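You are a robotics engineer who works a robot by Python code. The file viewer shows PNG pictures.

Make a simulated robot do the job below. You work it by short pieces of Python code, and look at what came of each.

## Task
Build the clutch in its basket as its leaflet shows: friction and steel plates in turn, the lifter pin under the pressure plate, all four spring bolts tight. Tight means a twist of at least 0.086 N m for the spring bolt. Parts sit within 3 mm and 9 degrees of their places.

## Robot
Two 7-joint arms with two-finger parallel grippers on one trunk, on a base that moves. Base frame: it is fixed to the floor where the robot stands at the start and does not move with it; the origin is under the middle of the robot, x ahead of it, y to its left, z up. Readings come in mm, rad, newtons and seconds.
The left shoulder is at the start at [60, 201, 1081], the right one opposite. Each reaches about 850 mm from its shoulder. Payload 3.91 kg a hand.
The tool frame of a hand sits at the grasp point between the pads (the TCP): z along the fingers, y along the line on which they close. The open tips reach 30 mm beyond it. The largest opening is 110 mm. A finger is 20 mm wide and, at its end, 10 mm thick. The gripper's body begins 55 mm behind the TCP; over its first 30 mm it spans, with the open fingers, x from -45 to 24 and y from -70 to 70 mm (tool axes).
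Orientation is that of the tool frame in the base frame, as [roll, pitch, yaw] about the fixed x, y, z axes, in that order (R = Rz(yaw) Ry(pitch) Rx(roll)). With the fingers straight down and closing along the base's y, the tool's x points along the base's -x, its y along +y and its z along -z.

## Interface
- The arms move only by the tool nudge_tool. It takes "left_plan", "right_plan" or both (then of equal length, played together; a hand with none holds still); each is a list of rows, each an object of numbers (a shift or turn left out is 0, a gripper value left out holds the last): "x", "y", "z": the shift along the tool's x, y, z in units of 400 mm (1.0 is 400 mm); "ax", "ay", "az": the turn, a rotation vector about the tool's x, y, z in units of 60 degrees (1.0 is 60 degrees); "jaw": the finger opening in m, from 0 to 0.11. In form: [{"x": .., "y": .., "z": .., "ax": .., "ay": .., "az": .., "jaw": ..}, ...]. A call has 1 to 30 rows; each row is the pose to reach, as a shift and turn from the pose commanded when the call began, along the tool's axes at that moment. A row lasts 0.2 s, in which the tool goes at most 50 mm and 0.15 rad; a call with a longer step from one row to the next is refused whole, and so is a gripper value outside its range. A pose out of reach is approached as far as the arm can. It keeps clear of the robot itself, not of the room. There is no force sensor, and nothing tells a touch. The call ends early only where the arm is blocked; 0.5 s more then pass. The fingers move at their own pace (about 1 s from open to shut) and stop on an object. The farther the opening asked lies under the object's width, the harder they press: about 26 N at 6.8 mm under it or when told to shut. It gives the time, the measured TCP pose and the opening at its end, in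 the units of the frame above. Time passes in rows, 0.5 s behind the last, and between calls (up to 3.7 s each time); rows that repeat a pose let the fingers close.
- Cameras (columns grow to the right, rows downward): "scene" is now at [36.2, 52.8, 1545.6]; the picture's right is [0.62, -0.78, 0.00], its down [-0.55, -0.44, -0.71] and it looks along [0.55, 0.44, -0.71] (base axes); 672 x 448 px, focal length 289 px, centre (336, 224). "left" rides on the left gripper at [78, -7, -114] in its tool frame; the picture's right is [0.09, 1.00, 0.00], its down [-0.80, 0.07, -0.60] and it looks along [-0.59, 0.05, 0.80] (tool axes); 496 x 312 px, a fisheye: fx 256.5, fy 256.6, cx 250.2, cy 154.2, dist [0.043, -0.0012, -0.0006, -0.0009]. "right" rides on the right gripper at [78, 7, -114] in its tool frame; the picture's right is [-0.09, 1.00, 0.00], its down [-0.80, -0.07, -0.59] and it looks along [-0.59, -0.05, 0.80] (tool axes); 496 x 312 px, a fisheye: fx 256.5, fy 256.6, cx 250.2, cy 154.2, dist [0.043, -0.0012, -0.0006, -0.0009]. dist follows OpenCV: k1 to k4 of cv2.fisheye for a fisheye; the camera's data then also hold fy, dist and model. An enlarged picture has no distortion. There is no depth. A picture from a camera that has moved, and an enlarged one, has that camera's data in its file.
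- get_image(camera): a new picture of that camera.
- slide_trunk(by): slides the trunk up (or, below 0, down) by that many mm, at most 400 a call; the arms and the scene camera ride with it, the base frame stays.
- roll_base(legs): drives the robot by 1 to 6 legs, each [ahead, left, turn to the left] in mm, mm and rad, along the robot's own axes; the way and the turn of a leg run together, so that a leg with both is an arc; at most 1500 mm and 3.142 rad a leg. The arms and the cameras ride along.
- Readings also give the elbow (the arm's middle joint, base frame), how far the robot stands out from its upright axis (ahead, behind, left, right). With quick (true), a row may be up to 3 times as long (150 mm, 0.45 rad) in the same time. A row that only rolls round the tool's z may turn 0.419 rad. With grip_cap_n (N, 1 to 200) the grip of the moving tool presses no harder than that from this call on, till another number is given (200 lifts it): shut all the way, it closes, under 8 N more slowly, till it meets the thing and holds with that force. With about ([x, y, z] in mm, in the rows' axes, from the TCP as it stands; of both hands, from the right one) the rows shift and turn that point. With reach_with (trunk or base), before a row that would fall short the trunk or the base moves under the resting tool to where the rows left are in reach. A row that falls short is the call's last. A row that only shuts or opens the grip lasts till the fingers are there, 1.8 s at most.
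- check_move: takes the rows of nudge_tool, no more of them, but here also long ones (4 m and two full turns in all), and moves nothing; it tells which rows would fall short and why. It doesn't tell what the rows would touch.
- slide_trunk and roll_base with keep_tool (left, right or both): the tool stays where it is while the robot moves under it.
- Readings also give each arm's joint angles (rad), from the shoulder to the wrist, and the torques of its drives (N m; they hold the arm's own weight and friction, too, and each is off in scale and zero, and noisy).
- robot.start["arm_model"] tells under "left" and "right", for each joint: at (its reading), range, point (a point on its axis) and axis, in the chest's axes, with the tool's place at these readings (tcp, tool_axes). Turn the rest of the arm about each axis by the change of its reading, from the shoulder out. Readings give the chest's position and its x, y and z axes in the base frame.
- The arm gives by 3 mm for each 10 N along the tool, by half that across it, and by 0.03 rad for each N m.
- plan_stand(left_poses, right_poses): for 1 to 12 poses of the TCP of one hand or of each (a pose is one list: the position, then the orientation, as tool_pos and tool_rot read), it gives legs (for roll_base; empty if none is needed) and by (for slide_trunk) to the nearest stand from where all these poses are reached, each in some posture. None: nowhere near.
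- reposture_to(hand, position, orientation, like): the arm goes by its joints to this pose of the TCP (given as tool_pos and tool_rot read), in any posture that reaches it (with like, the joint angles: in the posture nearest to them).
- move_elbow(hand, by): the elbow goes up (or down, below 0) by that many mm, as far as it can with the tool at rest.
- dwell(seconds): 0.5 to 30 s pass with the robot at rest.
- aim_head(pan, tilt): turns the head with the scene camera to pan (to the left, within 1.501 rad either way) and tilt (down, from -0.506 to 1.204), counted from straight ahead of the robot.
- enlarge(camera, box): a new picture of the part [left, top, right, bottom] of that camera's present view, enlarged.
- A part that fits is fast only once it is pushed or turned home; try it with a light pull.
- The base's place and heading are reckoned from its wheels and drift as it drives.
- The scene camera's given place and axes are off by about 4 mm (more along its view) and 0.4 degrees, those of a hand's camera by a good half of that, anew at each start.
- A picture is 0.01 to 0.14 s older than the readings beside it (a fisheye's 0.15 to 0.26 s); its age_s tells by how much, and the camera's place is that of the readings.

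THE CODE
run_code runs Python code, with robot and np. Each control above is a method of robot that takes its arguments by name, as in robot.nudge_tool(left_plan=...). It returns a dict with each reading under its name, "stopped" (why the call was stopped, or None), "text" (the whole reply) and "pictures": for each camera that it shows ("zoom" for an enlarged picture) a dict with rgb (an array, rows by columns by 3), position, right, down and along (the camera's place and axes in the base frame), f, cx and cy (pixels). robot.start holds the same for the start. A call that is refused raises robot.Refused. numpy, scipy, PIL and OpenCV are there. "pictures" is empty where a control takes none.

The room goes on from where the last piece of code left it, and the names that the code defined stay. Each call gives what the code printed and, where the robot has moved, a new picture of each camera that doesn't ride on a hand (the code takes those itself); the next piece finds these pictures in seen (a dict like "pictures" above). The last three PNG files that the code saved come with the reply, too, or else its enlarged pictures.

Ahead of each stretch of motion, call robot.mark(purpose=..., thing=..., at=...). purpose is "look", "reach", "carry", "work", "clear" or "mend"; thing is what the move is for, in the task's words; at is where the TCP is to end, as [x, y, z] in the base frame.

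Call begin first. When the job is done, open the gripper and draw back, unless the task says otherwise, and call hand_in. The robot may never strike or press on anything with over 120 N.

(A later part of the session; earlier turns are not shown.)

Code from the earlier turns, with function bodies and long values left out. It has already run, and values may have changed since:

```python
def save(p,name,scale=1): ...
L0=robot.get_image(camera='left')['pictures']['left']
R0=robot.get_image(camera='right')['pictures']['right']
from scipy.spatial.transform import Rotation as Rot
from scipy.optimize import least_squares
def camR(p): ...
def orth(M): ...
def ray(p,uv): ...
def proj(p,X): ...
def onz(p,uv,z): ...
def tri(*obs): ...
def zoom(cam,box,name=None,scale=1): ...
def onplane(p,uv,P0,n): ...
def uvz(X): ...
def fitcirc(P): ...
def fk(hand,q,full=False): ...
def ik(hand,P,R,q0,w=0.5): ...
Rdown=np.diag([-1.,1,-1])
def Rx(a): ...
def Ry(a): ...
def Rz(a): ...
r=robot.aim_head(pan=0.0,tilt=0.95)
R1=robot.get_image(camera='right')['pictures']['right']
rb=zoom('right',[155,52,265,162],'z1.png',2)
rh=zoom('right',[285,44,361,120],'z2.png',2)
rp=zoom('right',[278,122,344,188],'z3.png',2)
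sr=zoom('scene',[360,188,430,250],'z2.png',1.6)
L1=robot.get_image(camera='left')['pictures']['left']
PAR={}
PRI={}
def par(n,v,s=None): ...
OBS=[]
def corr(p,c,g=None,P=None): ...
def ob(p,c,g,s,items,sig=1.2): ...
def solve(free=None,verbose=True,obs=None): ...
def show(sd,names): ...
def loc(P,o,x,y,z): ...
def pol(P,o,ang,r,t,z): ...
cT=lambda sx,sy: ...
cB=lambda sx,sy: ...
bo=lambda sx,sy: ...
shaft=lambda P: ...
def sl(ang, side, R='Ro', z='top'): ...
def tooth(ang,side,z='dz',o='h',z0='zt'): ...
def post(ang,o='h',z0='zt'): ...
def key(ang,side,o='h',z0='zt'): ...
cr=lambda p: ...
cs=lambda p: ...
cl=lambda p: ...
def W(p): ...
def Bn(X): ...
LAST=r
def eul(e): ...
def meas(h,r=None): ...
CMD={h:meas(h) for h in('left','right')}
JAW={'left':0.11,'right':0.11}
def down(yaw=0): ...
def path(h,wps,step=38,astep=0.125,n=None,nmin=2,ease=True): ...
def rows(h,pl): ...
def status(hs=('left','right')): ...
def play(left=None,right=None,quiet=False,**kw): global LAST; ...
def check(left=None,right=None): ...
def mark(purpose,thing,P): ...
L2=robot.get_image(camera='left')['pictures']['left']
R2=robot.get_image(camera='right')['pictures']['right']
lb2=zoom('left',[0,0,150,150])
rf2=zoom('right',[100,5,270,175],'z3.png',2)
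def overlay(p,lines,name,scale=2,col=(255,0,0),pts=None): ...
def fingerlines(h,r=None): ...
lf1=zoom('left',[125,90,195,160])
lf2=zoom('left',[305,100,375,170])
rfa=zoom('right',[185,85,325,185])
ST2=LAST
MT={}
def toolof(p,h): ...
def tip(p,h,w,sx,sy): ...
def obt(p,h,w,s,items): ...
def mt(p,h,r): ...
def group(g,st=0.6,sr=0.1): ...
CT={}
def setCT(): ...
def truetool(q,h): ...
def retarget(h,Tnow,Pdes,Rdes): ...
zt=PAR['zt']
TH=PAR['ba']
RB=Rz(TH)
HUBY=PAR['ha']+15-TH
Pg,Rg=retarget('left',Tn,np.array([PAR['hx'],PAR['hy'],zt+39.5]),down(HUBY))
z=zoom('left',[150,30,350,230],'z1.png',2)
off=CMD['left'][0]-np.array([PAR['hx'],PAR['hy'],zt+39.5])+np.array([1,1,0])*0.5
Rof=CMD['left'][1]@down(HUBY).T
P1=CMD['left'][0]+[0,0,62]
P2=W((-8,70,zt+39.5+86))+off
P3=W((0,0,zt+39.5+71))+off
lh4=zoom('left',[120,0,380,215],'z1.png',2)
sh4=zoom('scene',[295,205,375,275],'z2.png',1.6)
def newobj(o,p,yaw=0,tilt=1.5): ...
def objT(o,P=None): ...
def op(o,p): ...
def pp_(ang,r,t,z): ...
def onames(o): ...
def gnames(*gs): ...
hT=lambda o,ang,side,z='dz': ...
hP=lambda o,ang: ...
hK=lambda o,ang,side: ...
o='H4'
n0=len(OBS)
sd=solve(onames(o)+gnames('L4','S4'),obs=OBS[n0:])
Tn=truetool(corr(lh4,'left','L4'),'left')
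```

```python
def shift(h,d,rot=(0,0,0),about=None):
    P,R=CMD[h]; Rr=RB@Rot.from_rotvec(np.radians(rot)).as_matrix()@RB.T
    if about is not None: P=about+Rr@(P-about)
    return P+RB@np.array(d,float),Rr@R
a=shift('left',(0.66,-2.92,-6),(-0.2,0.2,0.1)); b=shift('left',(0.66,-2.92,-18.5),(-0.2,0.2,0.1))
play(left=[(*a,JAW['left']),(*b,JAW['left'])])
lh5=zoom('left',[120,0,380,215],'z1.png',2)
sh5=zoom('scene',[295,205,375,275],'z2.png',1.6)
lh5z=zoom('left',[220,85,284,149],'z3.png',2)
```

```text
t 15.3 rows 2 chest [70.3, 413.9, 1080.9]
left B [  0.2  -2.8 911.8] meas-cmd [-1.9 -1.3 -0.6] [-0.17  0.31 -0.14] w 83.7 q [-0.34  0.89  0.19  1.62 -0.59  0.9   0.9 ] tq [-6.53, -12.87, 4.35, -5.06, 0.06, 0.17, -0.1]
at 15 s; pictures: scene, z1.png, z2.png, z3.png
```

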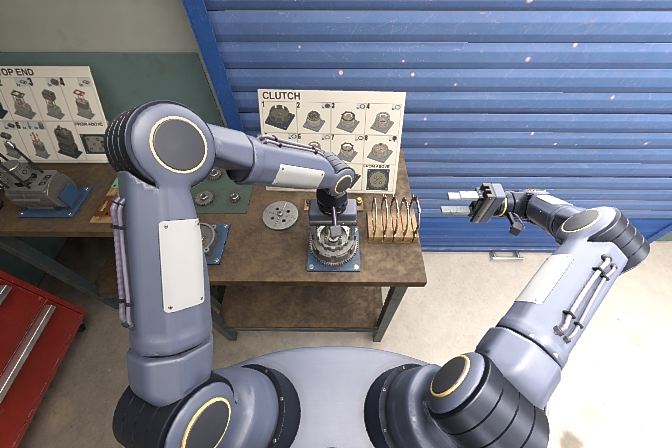

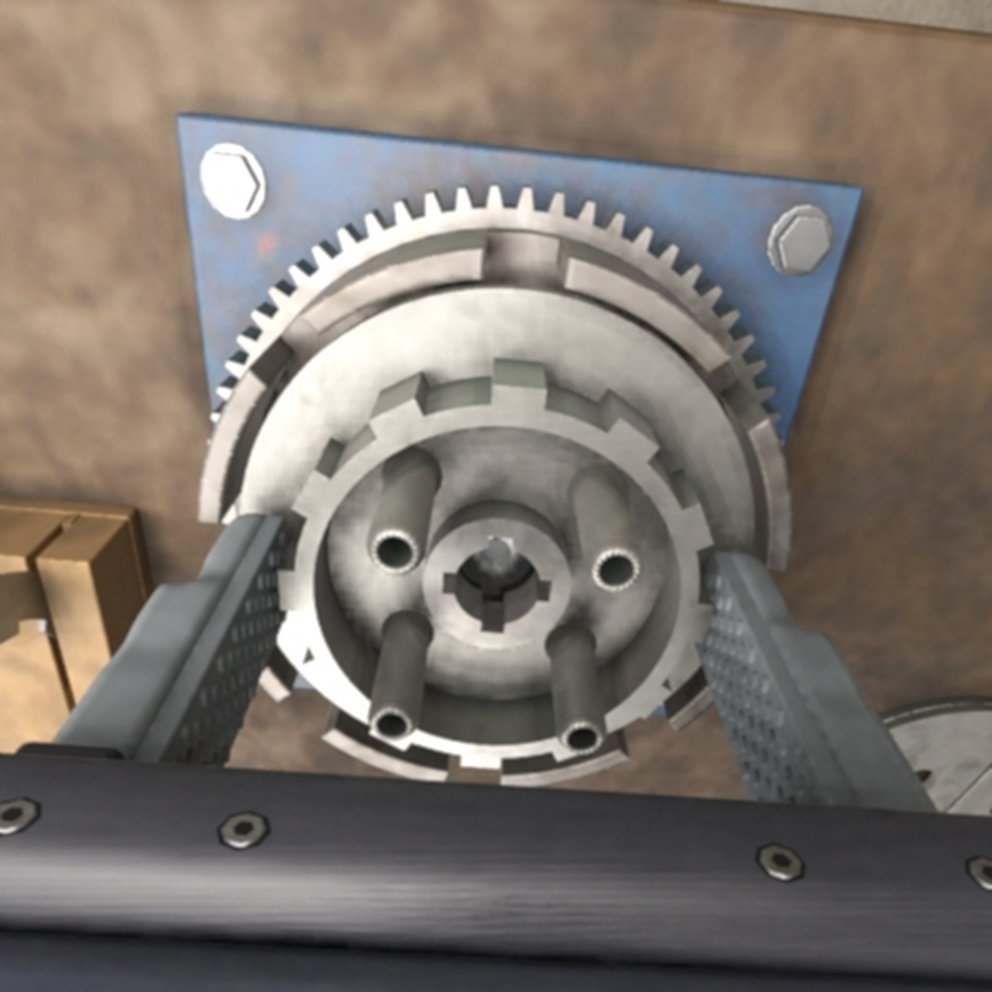

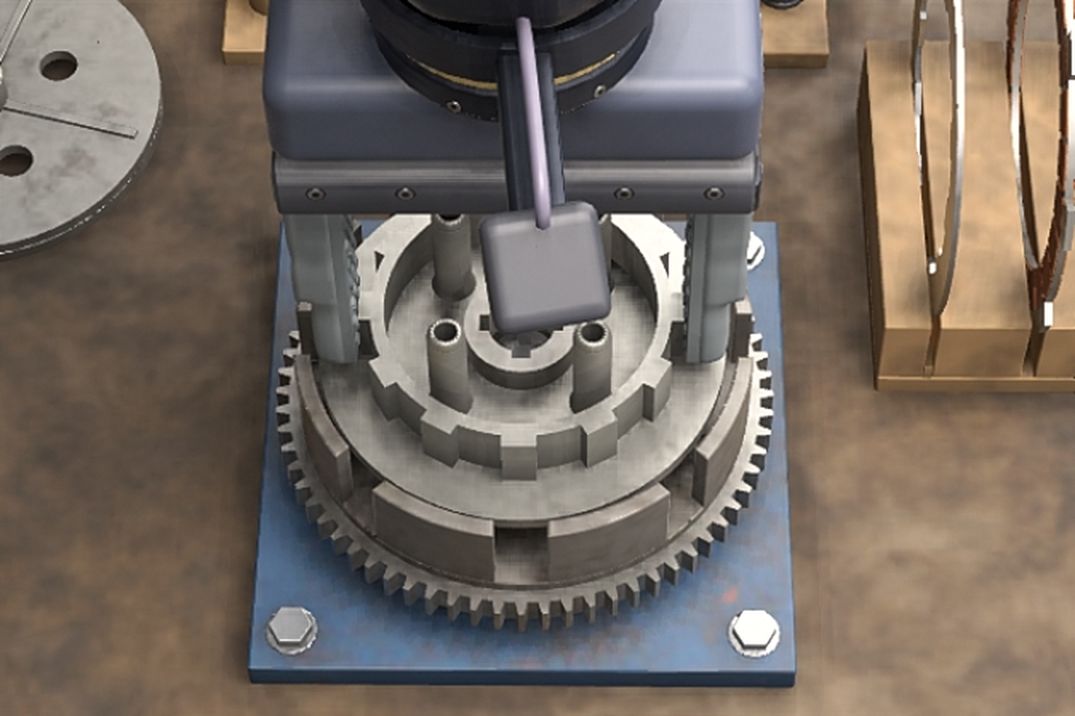

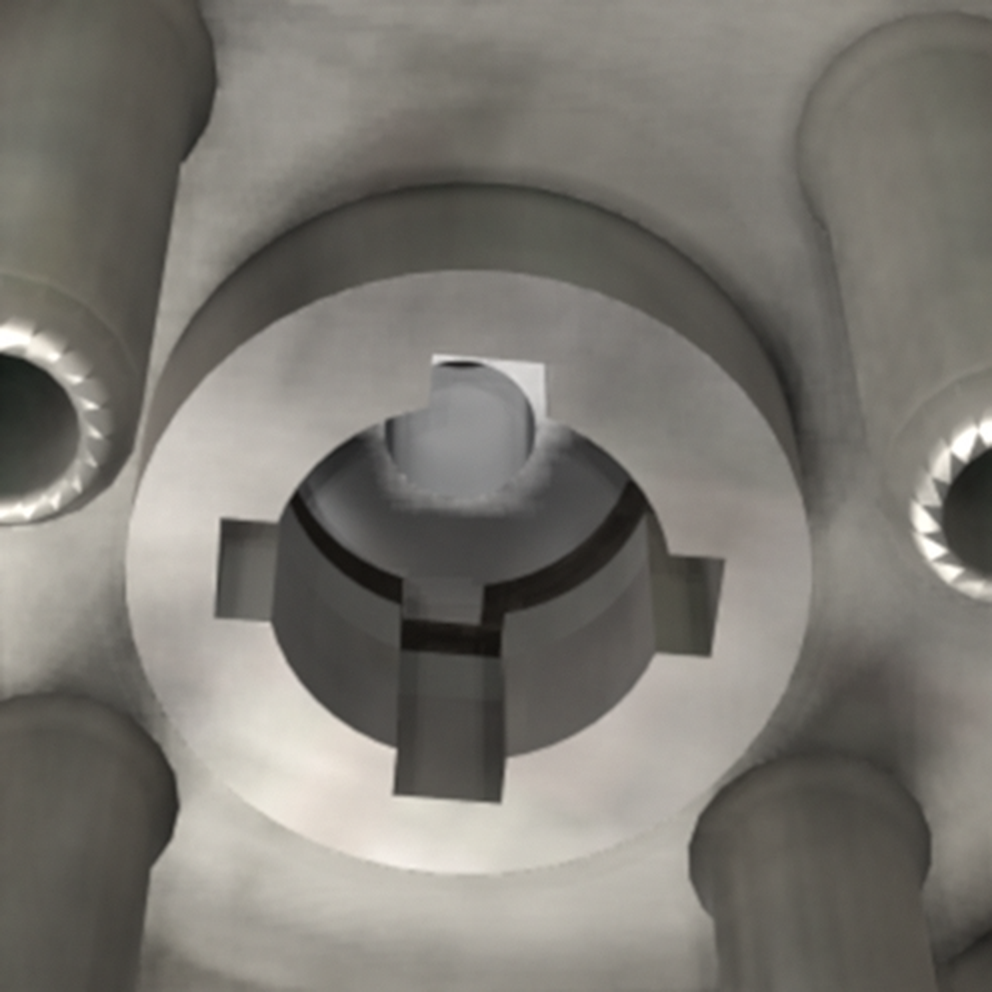

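```python
o='H5'; newobj(o,(0,0,52)); n0=len(OBS)
ob(lh5,'left','L5',2,[(cT(-1,-1),(177,116)),(cT(-1,1),(862,190)),(bo(-1,-1),(229,180)),(bo(-1,1),(803,243)),(sl(180,1),(483,249)),(sl(180,1,'Ri'),(481,279)),(sl(180,-1),(569,258)),(sl(180,-1,'Ri'),(565,288)),
 (sl(180,1,'Ro','fl'),(486,231)),(sl(180,-1,'Ro','fl'),(559,239)),(sl(270,-1),(200,521)),(sl(270,-1,'Ri'),(219,523)),(sl(90,1),(789,571)),(sl(90,1,'Ri'),(770,570)),(sl(135,1),(730,362)),(sl(135,-1),(770,420)),(sl(0,-1),(445,783)),(sl(0,1),(500,786)),
 (hT(o,180,1),(492,386)),(hT(o,180,-1),(546,391)),(hT(o,180,1,'fz'),(494,358)),(hT(o,180,-1,'fz'),(544,364)),(hT(o,210,1),(369,423)),(hT(o,210,-1),(416,397)),(hT(o,210,-1,'fz'),(423,372)),(hT(o,150,1),(618,420)),(hT(o,150,-1),(659,449)),
 (hP(o,225),(394,550)),(hP(o,135),(616,569)),(hP(o,315),(391,723)),(hP(o,45),(582,737)),(hT(o,0,-1),(460,765)),(hT(o,0,1),(500,769))])
ob(lh5z,'left','L5',2,[(hK(o,180,1),(432,354)),(hK(o,180,-1),(544,364)),(hK(o,0,-1),(393,794)),(hK(o,0,1),(501,803)),(hK(o,90,1),(726,560)),(hK(o,90,-1),(711,658)),(hK(o,270,-1),(220,517)),(hK(o,270,1),(215,617)),(shaft,(460,430)),
  (op(o,pp_(0,PAR['kr'],PAR['kw'],0)),(501,657))],sig=3)
ob(sh5,'scene','S5',1.6,[(cT(-1,1),(249,667)),(cT(-1,-1),(796,671)),(cB(-1,1),(250,682)),(cB(-1,-1),(795,686)),(cT(1,-1),(776,223)),(bo(-1,1),(291,623)),(bo(-1,-1),(754,627)),
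 (sl(180,-1),(494,533)),(sl(180,-1,'Ri'),(494,520)),(sl(180,1),(549,534)),(sl(180,1,'Ri'),(549,521)),(sl(225,-1),(669,493)),(sl(225,-1,'Ri'),(659,483)),(sl(135,1),(373,490)),(sl(135,1,'Ri'),(384,480)),
 (hP(o,135),(444,331)),(hP(o,225),(592,333)),(hT(o,180,-1),(501,446)),(hT(o,180,1),(536,447)),(hT(o,180,-1,'fz'),(502,479)),(hT(o,180,1,'fz'),(535,480)),(hT(o,210,-1),(587,436)),(hT(o,210,1),(617,422)),(hT(o,150,-1),(420,420)),(hT(o,150,1),(451,434))])
sd=solve(onames(o)+gnames('L5','S5'),obs=OBS[n0:]); show(sd,list(sd))
Tn=truetool(corr(lh5,'left','L5'),'left'); print('tool',Bn(Tn[0]),np.degrees(Rot.from_matrix(RB.T@Tn[1]@Rdown.T).as_rotvec()))
```

```text
L5 33 rms 1.21 max 4.3 at 14
L5 10 rms 0.87 max 1.8 at 1
S5 25 rms 0.75 max 1.6 at 15
H5_x=-0.56±0.17, H5_y=0.55±0.09, H5_z=52.15±0.29, H5_rx=0.01±0.21, H5_ry=0.51±0.20, H5_a=-0.11±0.10, L5_t0=2.15±0.23, L5_t1=-0.84±0.22, L5_t2=-0.96±0.19, L5_r0=-0.02±0.08, L5_r1=-0.00±0.07, L5_r2=-0.08±0.06, S5_t0=0.14±0.53, S5_t1=0.43±0.57, S5_t2=0.22±0.54, S5_r0=0.02±0.04, S5_r1=-0.00±0.04, S5_r2=0.03±0.06
tool [ -0.753   0.6   913.595] [-0.295  0.32   0.263]
at 15 s; pictures: none, as the robot has not moved
```

```python
pl=[(*shift('left',(0.55,-0.55,dz),(0,-0.15,0.05)),JAW['left']) for dz in(-1.5,-5,-10,-15,-18.5)]
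play(left=pl)
lh6=zoom('left',[120,0,380,215],'z1.png',2)
sh6=zoom('scene',[295,205,375,275],'z2.png',1.6)
lh6z=zoom('left',[220,85,284,149],'z3.png',2)
```

```text
t 16.6 rows 5 chest [69.8, 413.9, 1081.1]
left B [  1.1  -2.7 895. ] meas-cmd [-1.5 -0.8  1.1] [ 0.06  0.12 -0.14] w 83.7 q [-0.34  0.92  0.17  1.62 -0.61  0.86  0.91] tq [-5.72, -11.49, 4.07, -5.36, -0.1, -1.27, -0.17]
at 17 s; pictures: scene, z1.png, z2.png, z3.png
```

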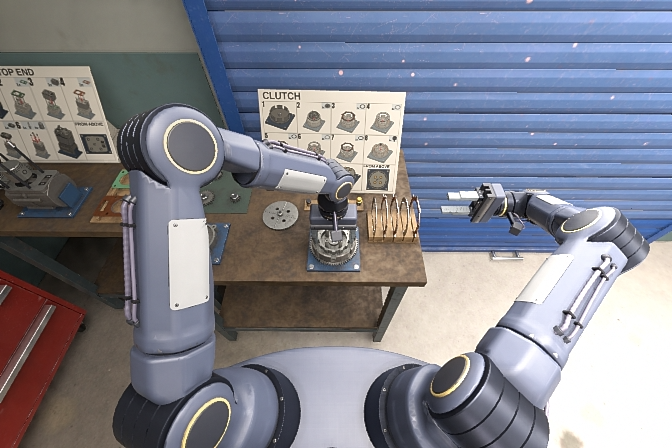

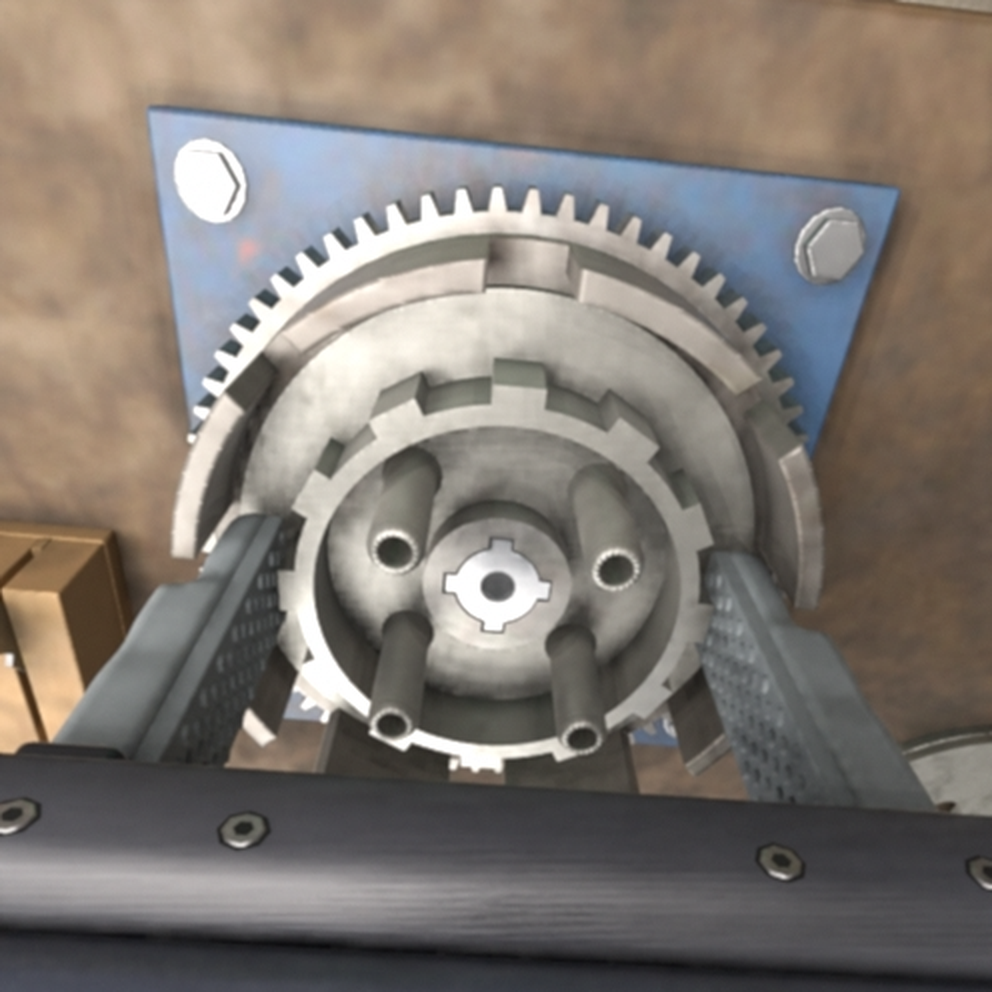

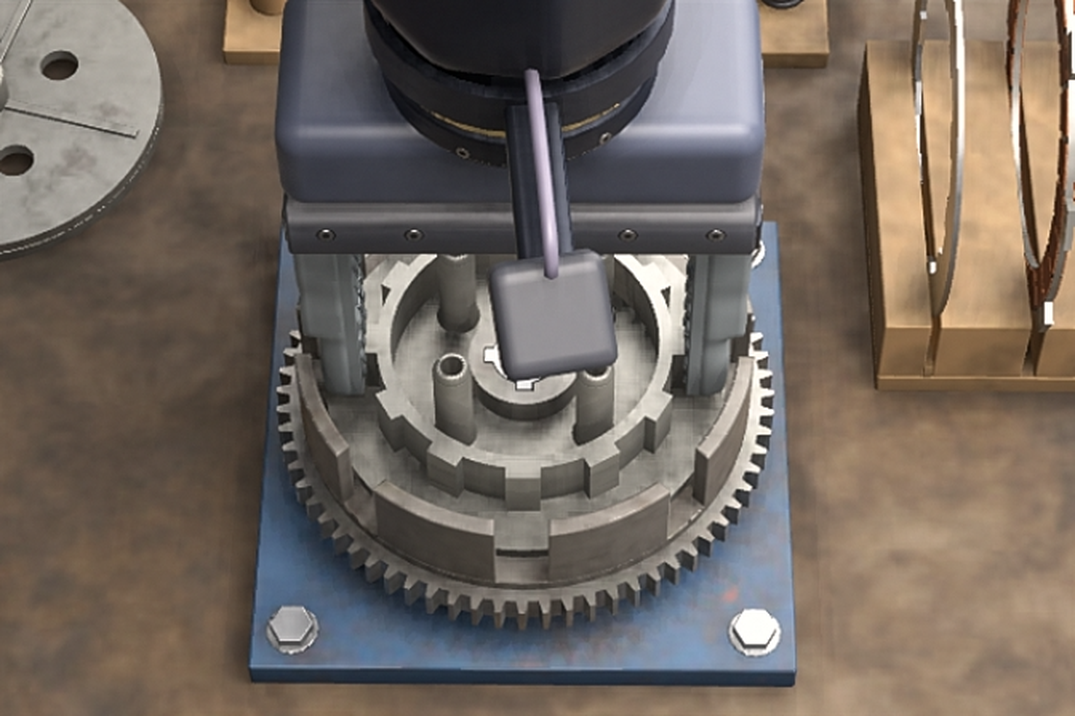

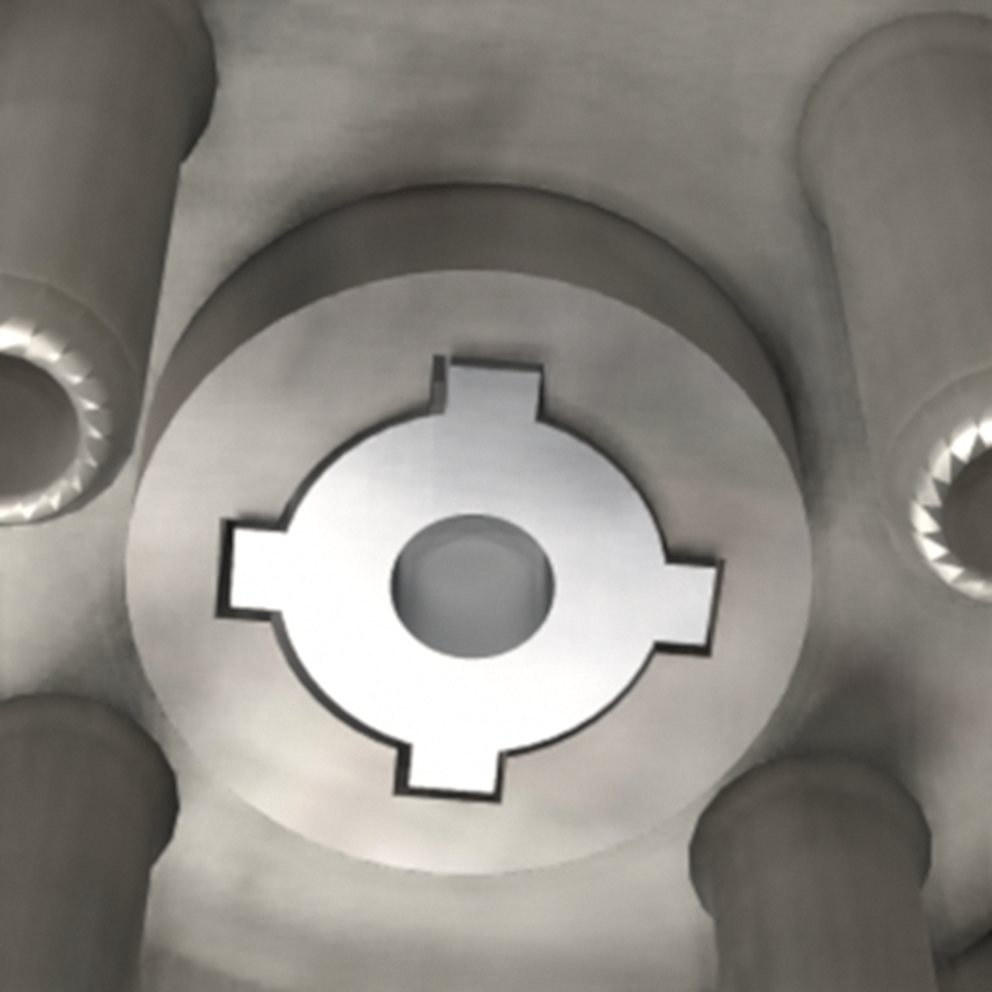

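```python
mark('work','clutch hub',CMD['left'][0]-[0,0,3])
play(left=[(*shift('left',(-0.3,0.1,-3.5)),JAW['left'])])
lh7=zoom('left',[120,0,380,215],'z1.png',2)
sh7=zoom('scene',[295,205,375,275],'z2.png',1.6)
lh7z=zoom('left',[220,85,284,149],'z3.png',2)
```

```text
t 17.1 rows 1 chest [67.9, 414.1, 1080.8]
left B [  1.2  -2.8 894.9] meas-cmd [-1.1 -1.   4.5] [ 0.06  0.12 -0.02] w 83.7 q [-0.34  0.92  0.17  1.62 -0.61  0.86  0.91] tq [-5.88, -8.54, 2.57, -4.58, -0.17, -1.72, 0.0]
at 17 s; pictures: scene, z1.png, z2.png, z3.png
```

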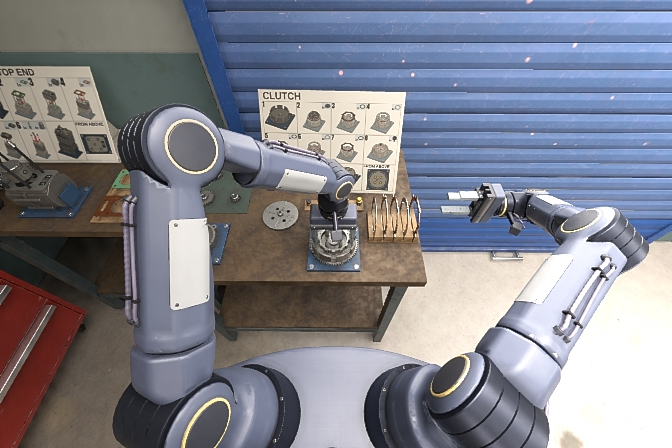

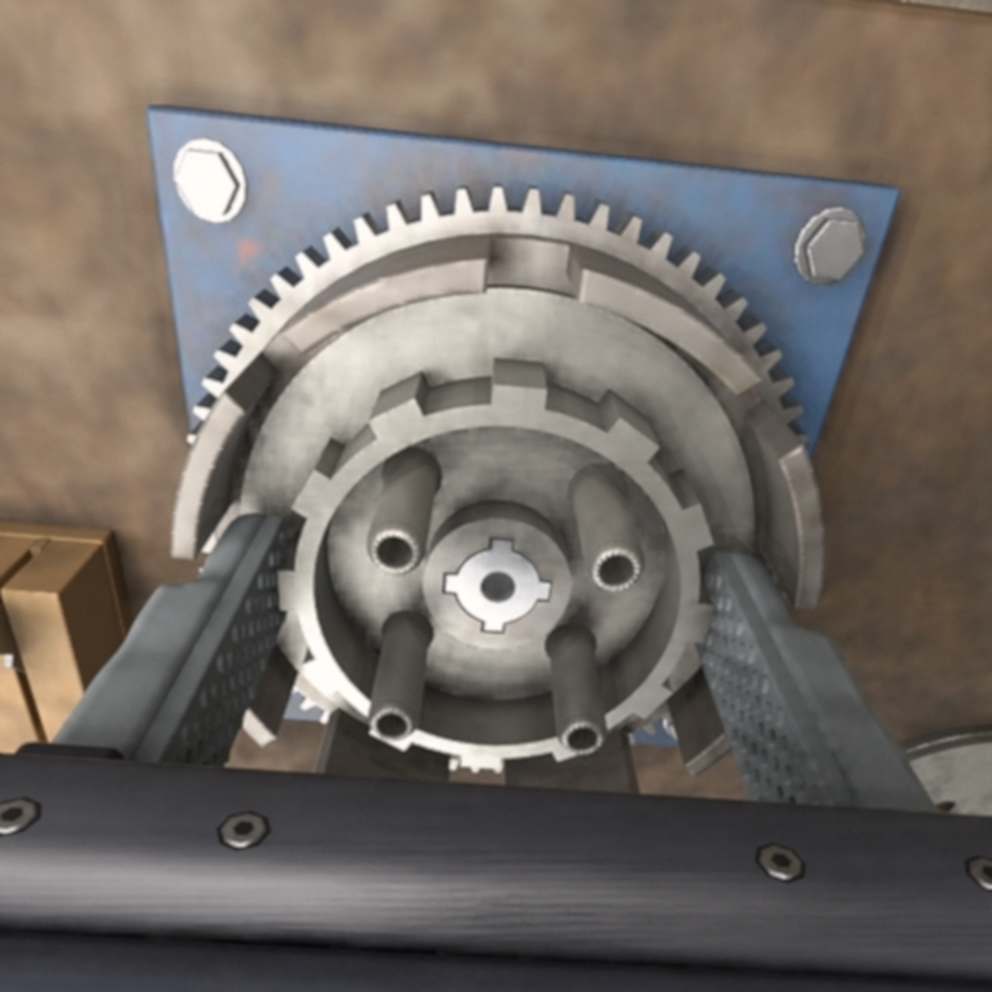

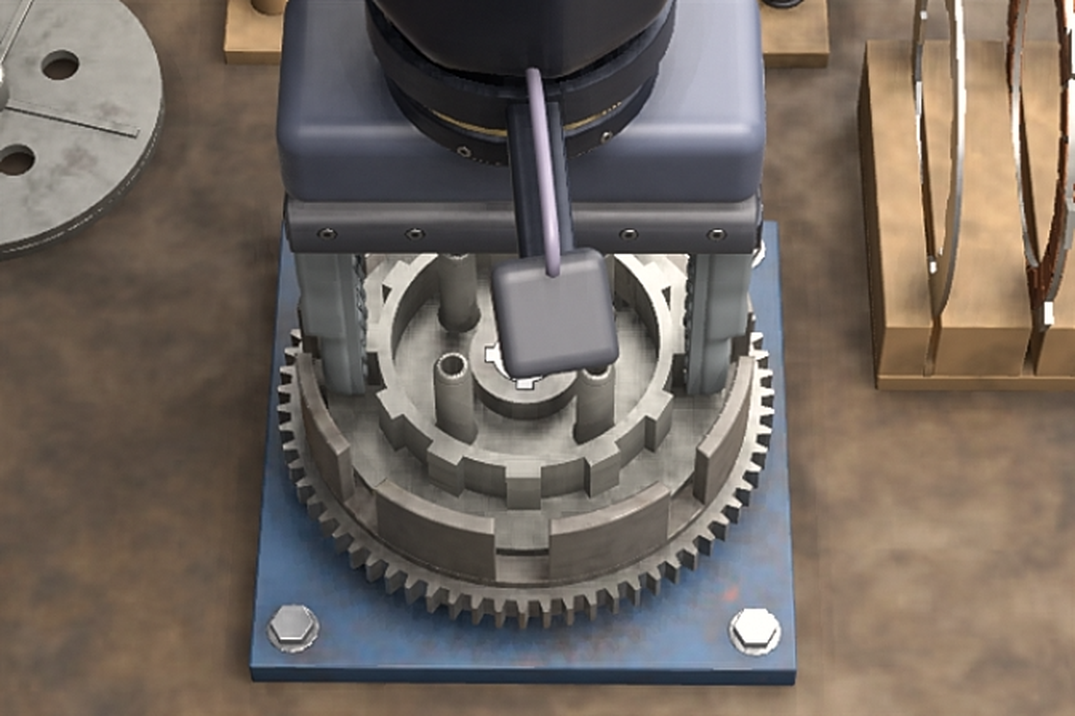

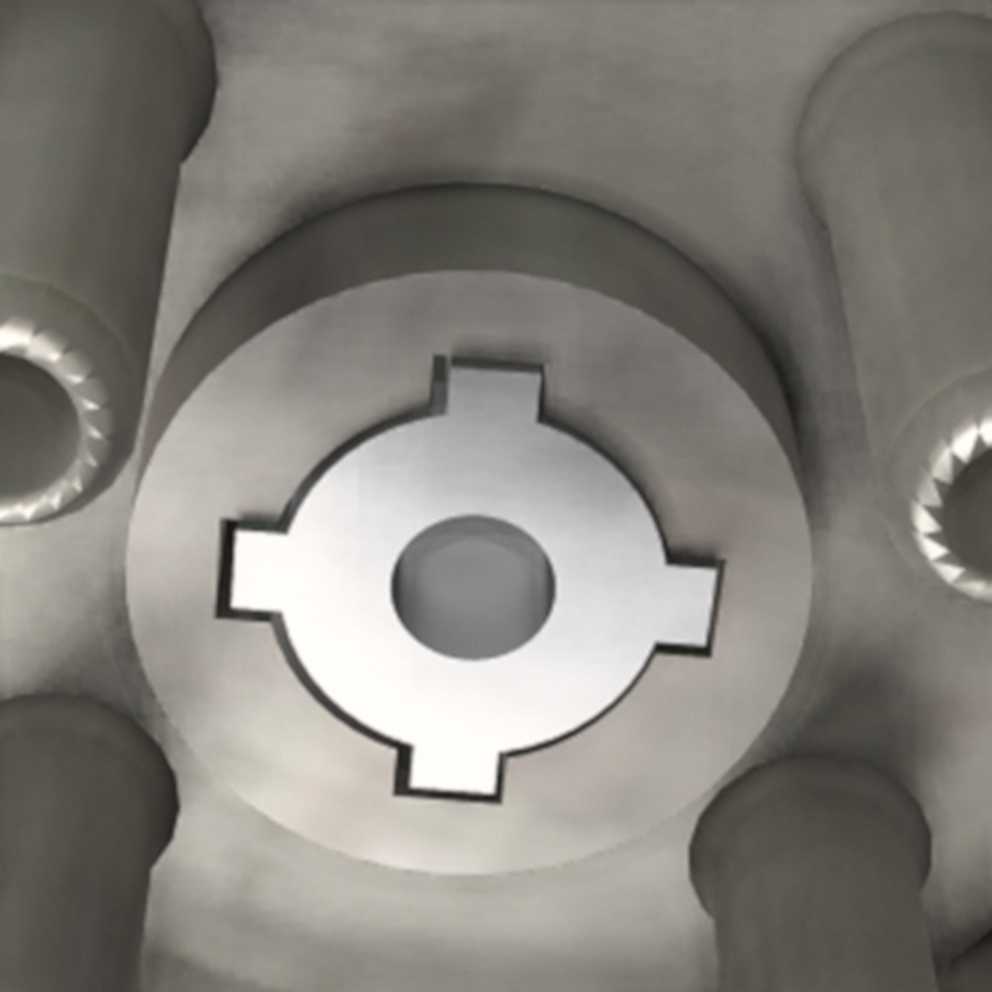

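```python
from scipy.ndimage import map_coordinates, gaussian_filter
par('fRo',54,3); par('fRi',43.5,3); par('fRt',59.5,3); par('ftw',5.8,2); par('fth',3.5,0.5)
def solve2(free,obs,extra=None,verbose=True):
    x0=np.array([PAR[n] for n in free])
    def res(x):
        P=dict(PAR); P.update(zip(free,x)); out=[]
        for p,c,g,fs,uv,sg in obs: out.append(((proj(corr(p,c,g,P),np.array([f(P) for f in fs]))-uv)/sg).ravel())
        if extra: out.append(extra(P))
        out.append(np.array([(P[n]-PRI[n][0])/PRI[n][1] for n in free if n in PRI])); return np.concatenate(out)
    s=least_squares(res,x0,loss='soft_l1',f_scale=2.0,x_scale='jac'); PAR.update(zip(free,map(float,s.x)))
    sd=dict(zip(free,np.sqrt(np.diag(np.linalg.pinv(s.jac.T@s.jac)))))
    if verbose: print('rms',np.sqrt((s.fun**2).mean()).round(2),'max',np.abs(s.fun).max().round(1),'at',np.abs(s.fun).argmax()); show(sd,free)
    return sd
# standing plates: local z = normal pointing to -V (toward the right hand), local y = up, local x = +U
RST=np.array([[1,0,0],[0,0,-1],[0,1,0.]])
BASE={}
def objT(o,P=None):
    P=PAR if P is None else P
    return W((P[o+'_x'],P[o+'_y'],zt+P[o+'_z'])), RB@BASE.get(o,np.eye(3))@Rot.from_rotvec(np.radians([P[o+'_rx'],P[o+'_ry'],0])).as_matrix()@Rz(P[o+'_a'])
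def opf(o,f):
    def g(P):
        t,R=objT(o,P); return t+R@np.array(f(P))
    return g
tab=lambda o,ang,side,zs=1:opf(o,lambda P:pp_(ang,P['fRt'],side*P['ftw'],zs*P['fth']/2))
def circres(p,c,g,o,Rn,zf,pts,s,sig=0.2):
    def f(P):
        t,R=objT(o,P); q=corr(p,c,g,P); z=zf(P)
        return np.array([np.linalg.norm((R.T@(onplane(q,np.array(uv)/s,t+R[:,2]*z,R[:,2])-t))[:2])-(P[Rn] if isinstance(Rn,str) else Rn) for uv in pts])/sig
    return f
o='F5'; BASE[o]=RST; newobj(o,(71,-224,63),0,3); n0=len(OBS)
rk=lambda u,v,z:(lambda P:W((P['rku']+u*P['rkl'],P['rkv']+v*139.5,zt+z*P['rkh'])))
par('rku',20,5);par('rkv',-237,5);par('rkl',100,5);par('rkh',32,3)
ob(rf2,'right','R2',2,[(tab(o,202.5,1),(349,252)),(tab(o,202.5,-1),(413,209)),(tab(o,157.5,1),(630,186)),(tab(o,157.5,-1),(707,212)),(tab(o,112.5,1),(880,367)),(tab(o,112.5,-1),(911,436)),(tab(o,67.5,1),(927,617)),(tab(o,67.5,-1),(912,677)),
   (rk(0,0,0),(95,320)),(rk(1,0,0),(331,849)),(rk(0,0,1),(301,295)),(rk(1,0,1),(489,838))],sig=1.5)
ob(sr,'scene','S1',1.6,[(rk(0,0,0),(794,640)),(rk(0,1,0),(234,634)),(rk(0,0,1),(821,569)),(rk(0,1,1),(243,564)),(rk(1,0,1),(762,245)),(rk(1,1,1),(222,240)),
   (tab(o,112.5,-1),(838,229)),(tab(o,112.5,1),(841,279)),(tab(o,67.5,-1),(803,87)),(tab(o,67.5,1),(812,122)),(tab(o,202.5,-1),(789,540)),(tab(o,202.5,1),(787,563))],sig=2)
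ob(rb,'right','R1',2,[(rk(0,1,0),(162,903))],sig=3)
ob(lb2,'left','L2',2,[(rk(1,1,1),(136,778)),(rk(1,1,0),(266,731))],sig=2)
ob(lh7,'left','L7',2,[(rk(0,1,0),(111,532)),(rk(0,1,1),(58,592)),(cT(-1,-1),(148,107)),(cT(-1,1),(899,189)),(shaft,(497,586)),(sl(270,-1),(172,557)),(sl(90,1),(820,608)),(sl(180,1),(487,258)),(sl(180,-1),(583,267))],sig=1.5)
e1=circres(rf2,'right','R2',o,'fRo',lambda P:P['fth']/2,[(480,231),(570,222),(740,274),(810,330),(893,490),(902,570),(860,720),(560,803)],2)
e2=circres(rf2,'right','R2',o,'fRi',lambda P:P['fth']/2,[(400,378),(500,314),(580,304),(720,345),(810,445),(838,570),(815,665)],2)
sd=solve2(onames(o)+gnames('R2','L7')+['fRo','fRi','fRt','ftw','rku','rkv','rkl','rkh'],OBS[n0:],lambda P:np.r_[e1(P),e2(P)])
Tn=truetool(corr(rf2,'right','R2'),'right'); print('tool',Bn(Tn[0]),np.degrees(Rot.from_matrix(RB.T@Tn[1]@(Rx(90)@Rdown).T).as_rotvec()),'cmd',Bn(CMD['right'][0]))
```

```text
rms 9.19 max 91.1 at 49
F5_x=69.53±0.27, F5_y=-222.95±0.35, F5_z=64.90±0.26, F5_rx=-0.94±0.35, F5_ry=-0.62±0.29, F5_a=-0.14±0.16, R2_t0=-0.25±0.42, R2_t1=-2.69±0.50, R2_t2=3.02±0.69, R2_r0=-0.09±0.11, R2_r1=0.05±0.09, R2_r2=-0.04±0.09, L7_t0=2.72±0.27, L7_t1=-0.46±0.28, L7_t2=-0.54±0.26, L7_r0=-0.12±0.10, L7_r1=-0.02±0.08, L7_r2=-0.12±0.08, fRo=54.32±0.21, fRi=42.87±0.18, fRt=59.68±0.21, ftw=6.17±0.11, rku=20.30±0.26, rkv=-236.93±0.18, rkl=98.90±0.32, rkh=32.02±0.22
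tool [  73.115 -322.504  938.39 ] [0.277 0.237 0.214] cmd [  74.524 -325.019  940.   ]
at 17 s; pictures: none, as the robot has not moved
```

```python
OBS[:]=[ob_ for ob_ in OBS if not(ob_[0] is rb and len(ob_[3])==1)]
sd=solve2(onames(o)+gnames('R2','L7')+['fRo','fRi','fRt','ftw','rku','rkv','rkl','rkh'],OBS[n0:],lambda P:np.r_[e1(P),e2(P)])
for a_,b_ in(((913,262),(463,330)),((951,256),(526,335))):
    X,e=tri((cr(R1),np.array(a_)/2),(cl(L1),np.array(b_)/2)); print('gearbox shaft',Bn(X),e)
Tn=truetool(corr(rf2,'right','R2'),'right')
t,R=objT('F5')
def side_grasp(t,R,rg,depth,sgn=1):
    # tool z along -normal (right hand), tool y up the plate
    zt_=-R[:,2]*sgn; yt=R[:,1]; xt=np.cross(yt,zt_)
    return t+yt*rg+zt_*(depth-30),np.c_[xt,yt,zt_]
Pd,Rd=side_grasp(t,R,48.5,1.75+2.7); print(Bn(Pd),np.degrees(Rot.from_matrix(RB.T@Rd@(Rx(90)@Rdown).T).as_rotvec()))
Pg,Rg=retarget('right',Tn,Pd,Rd)
mark('clear','clutch hub',W((0,235,995)))
a=shift('left',(0,0,4))
play(left=[(*a,0.0885)],quiet=True); print(LAST['left_grip_width'])
```

```text
rms 2.1 max 12.0 at 76
F5_x=69.42±0.27, F5_y=-222.91±0.35, F5_z=64.96±0.26, F5_rx=-0.95±0.35, F5_ry=-0.62±0.29, F5_a=-0.14±0.16, R2_t0=-0.16±0.41, R2_t1=-2.71±0.50, R2_t2=2.64±0.67, R2_r0=-0.09±0.10, R2_r1=0.04±0.09, R2_r2=-0.05±0.09, L7_t0=2.72±0.27, L7_t1=-0.45±0.28, L7_t2=-0.53±0.26, L7_r0=-0.13±0.10, L7_r1=-0.01±0.08, L7_r2=-0.15±0.08, fRo=54.40±0.21, fRi=42.94±0.18, fRt=59.77±0.21, ftw=6.18±0.11, rku=20.10±0.25, rkv=-236.98±0.18, rkl=99.07±0.31, rkh=32.06±0.22
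gearbox shaft [ 14.69  384.032 913.297] [1.02, 1.02]
gearbox shaft [ 15.276 434.548 909.216] [1.16, 1.16]
[  69.265 -247.653  936.274] [-0.947  0.136 -0.623]
88.0
at 18 s; pictures: scene
```

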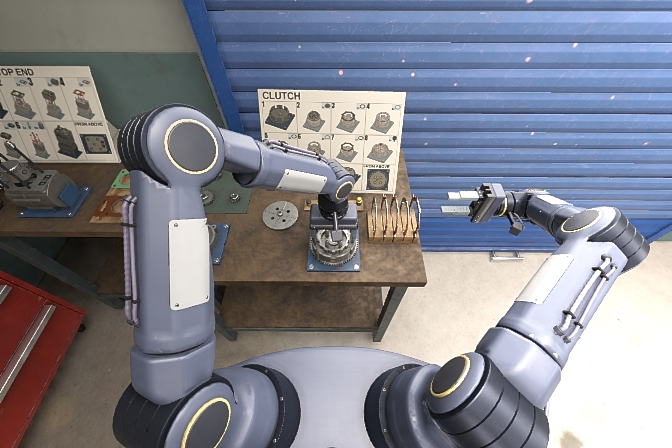

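```python
pl_=path('left',[(CMD['left'][0]+[0,0,45],CMD['left'][1],0.0885),(W((0,110,985)),RB@Rx(-18)@Rdown,0.06),(W((5,235,995)),RB@Rx(-45)@Rdown,0.03)])
pr_=path('right',[(Pg,Rg,0.028)],n=len(pl_))
mark('reach','first friction plate',Pd)
play(pl_,pr_)
rf3=zoom('right',[70,20,310,215],'z1.png',2)
sf3=zoom('scene',[395,185,455,235],'z2.png',1.6)
L8=robot.get_image(camera='left')['pictures']['left']; save(L8,'z3.png',2)
```

```text
t 21.3 rows 11 chest [69.2, 414.1, 1080.9]
left B [  4.7 233.3 996. ] meas-cmd [-0.3 -1.7  1. ] [0.05 0.29 0.29] w 30.6 q [ 0.77  0.61  0.61  1.62  0.1   1.11 -0.29] tq [-5.28, -11.67, 5.46, -3.44, 0.44, 0.36, -0.04]
right B [  68.9 -249.9  937.2] meas-cmd [-2.  -0.  -0.6] [ 0.31  0.22 -0.02] w 28.2 q [ 0.67  1.1   0.22  1.17  0.8   1.62 -0.77] tq [-5.21, -18.39, 4.04, -2.49, 0.87, 0.82, 0.03]
at 21 s; pictures: scene, z1.png, z2.png, z3.png
```

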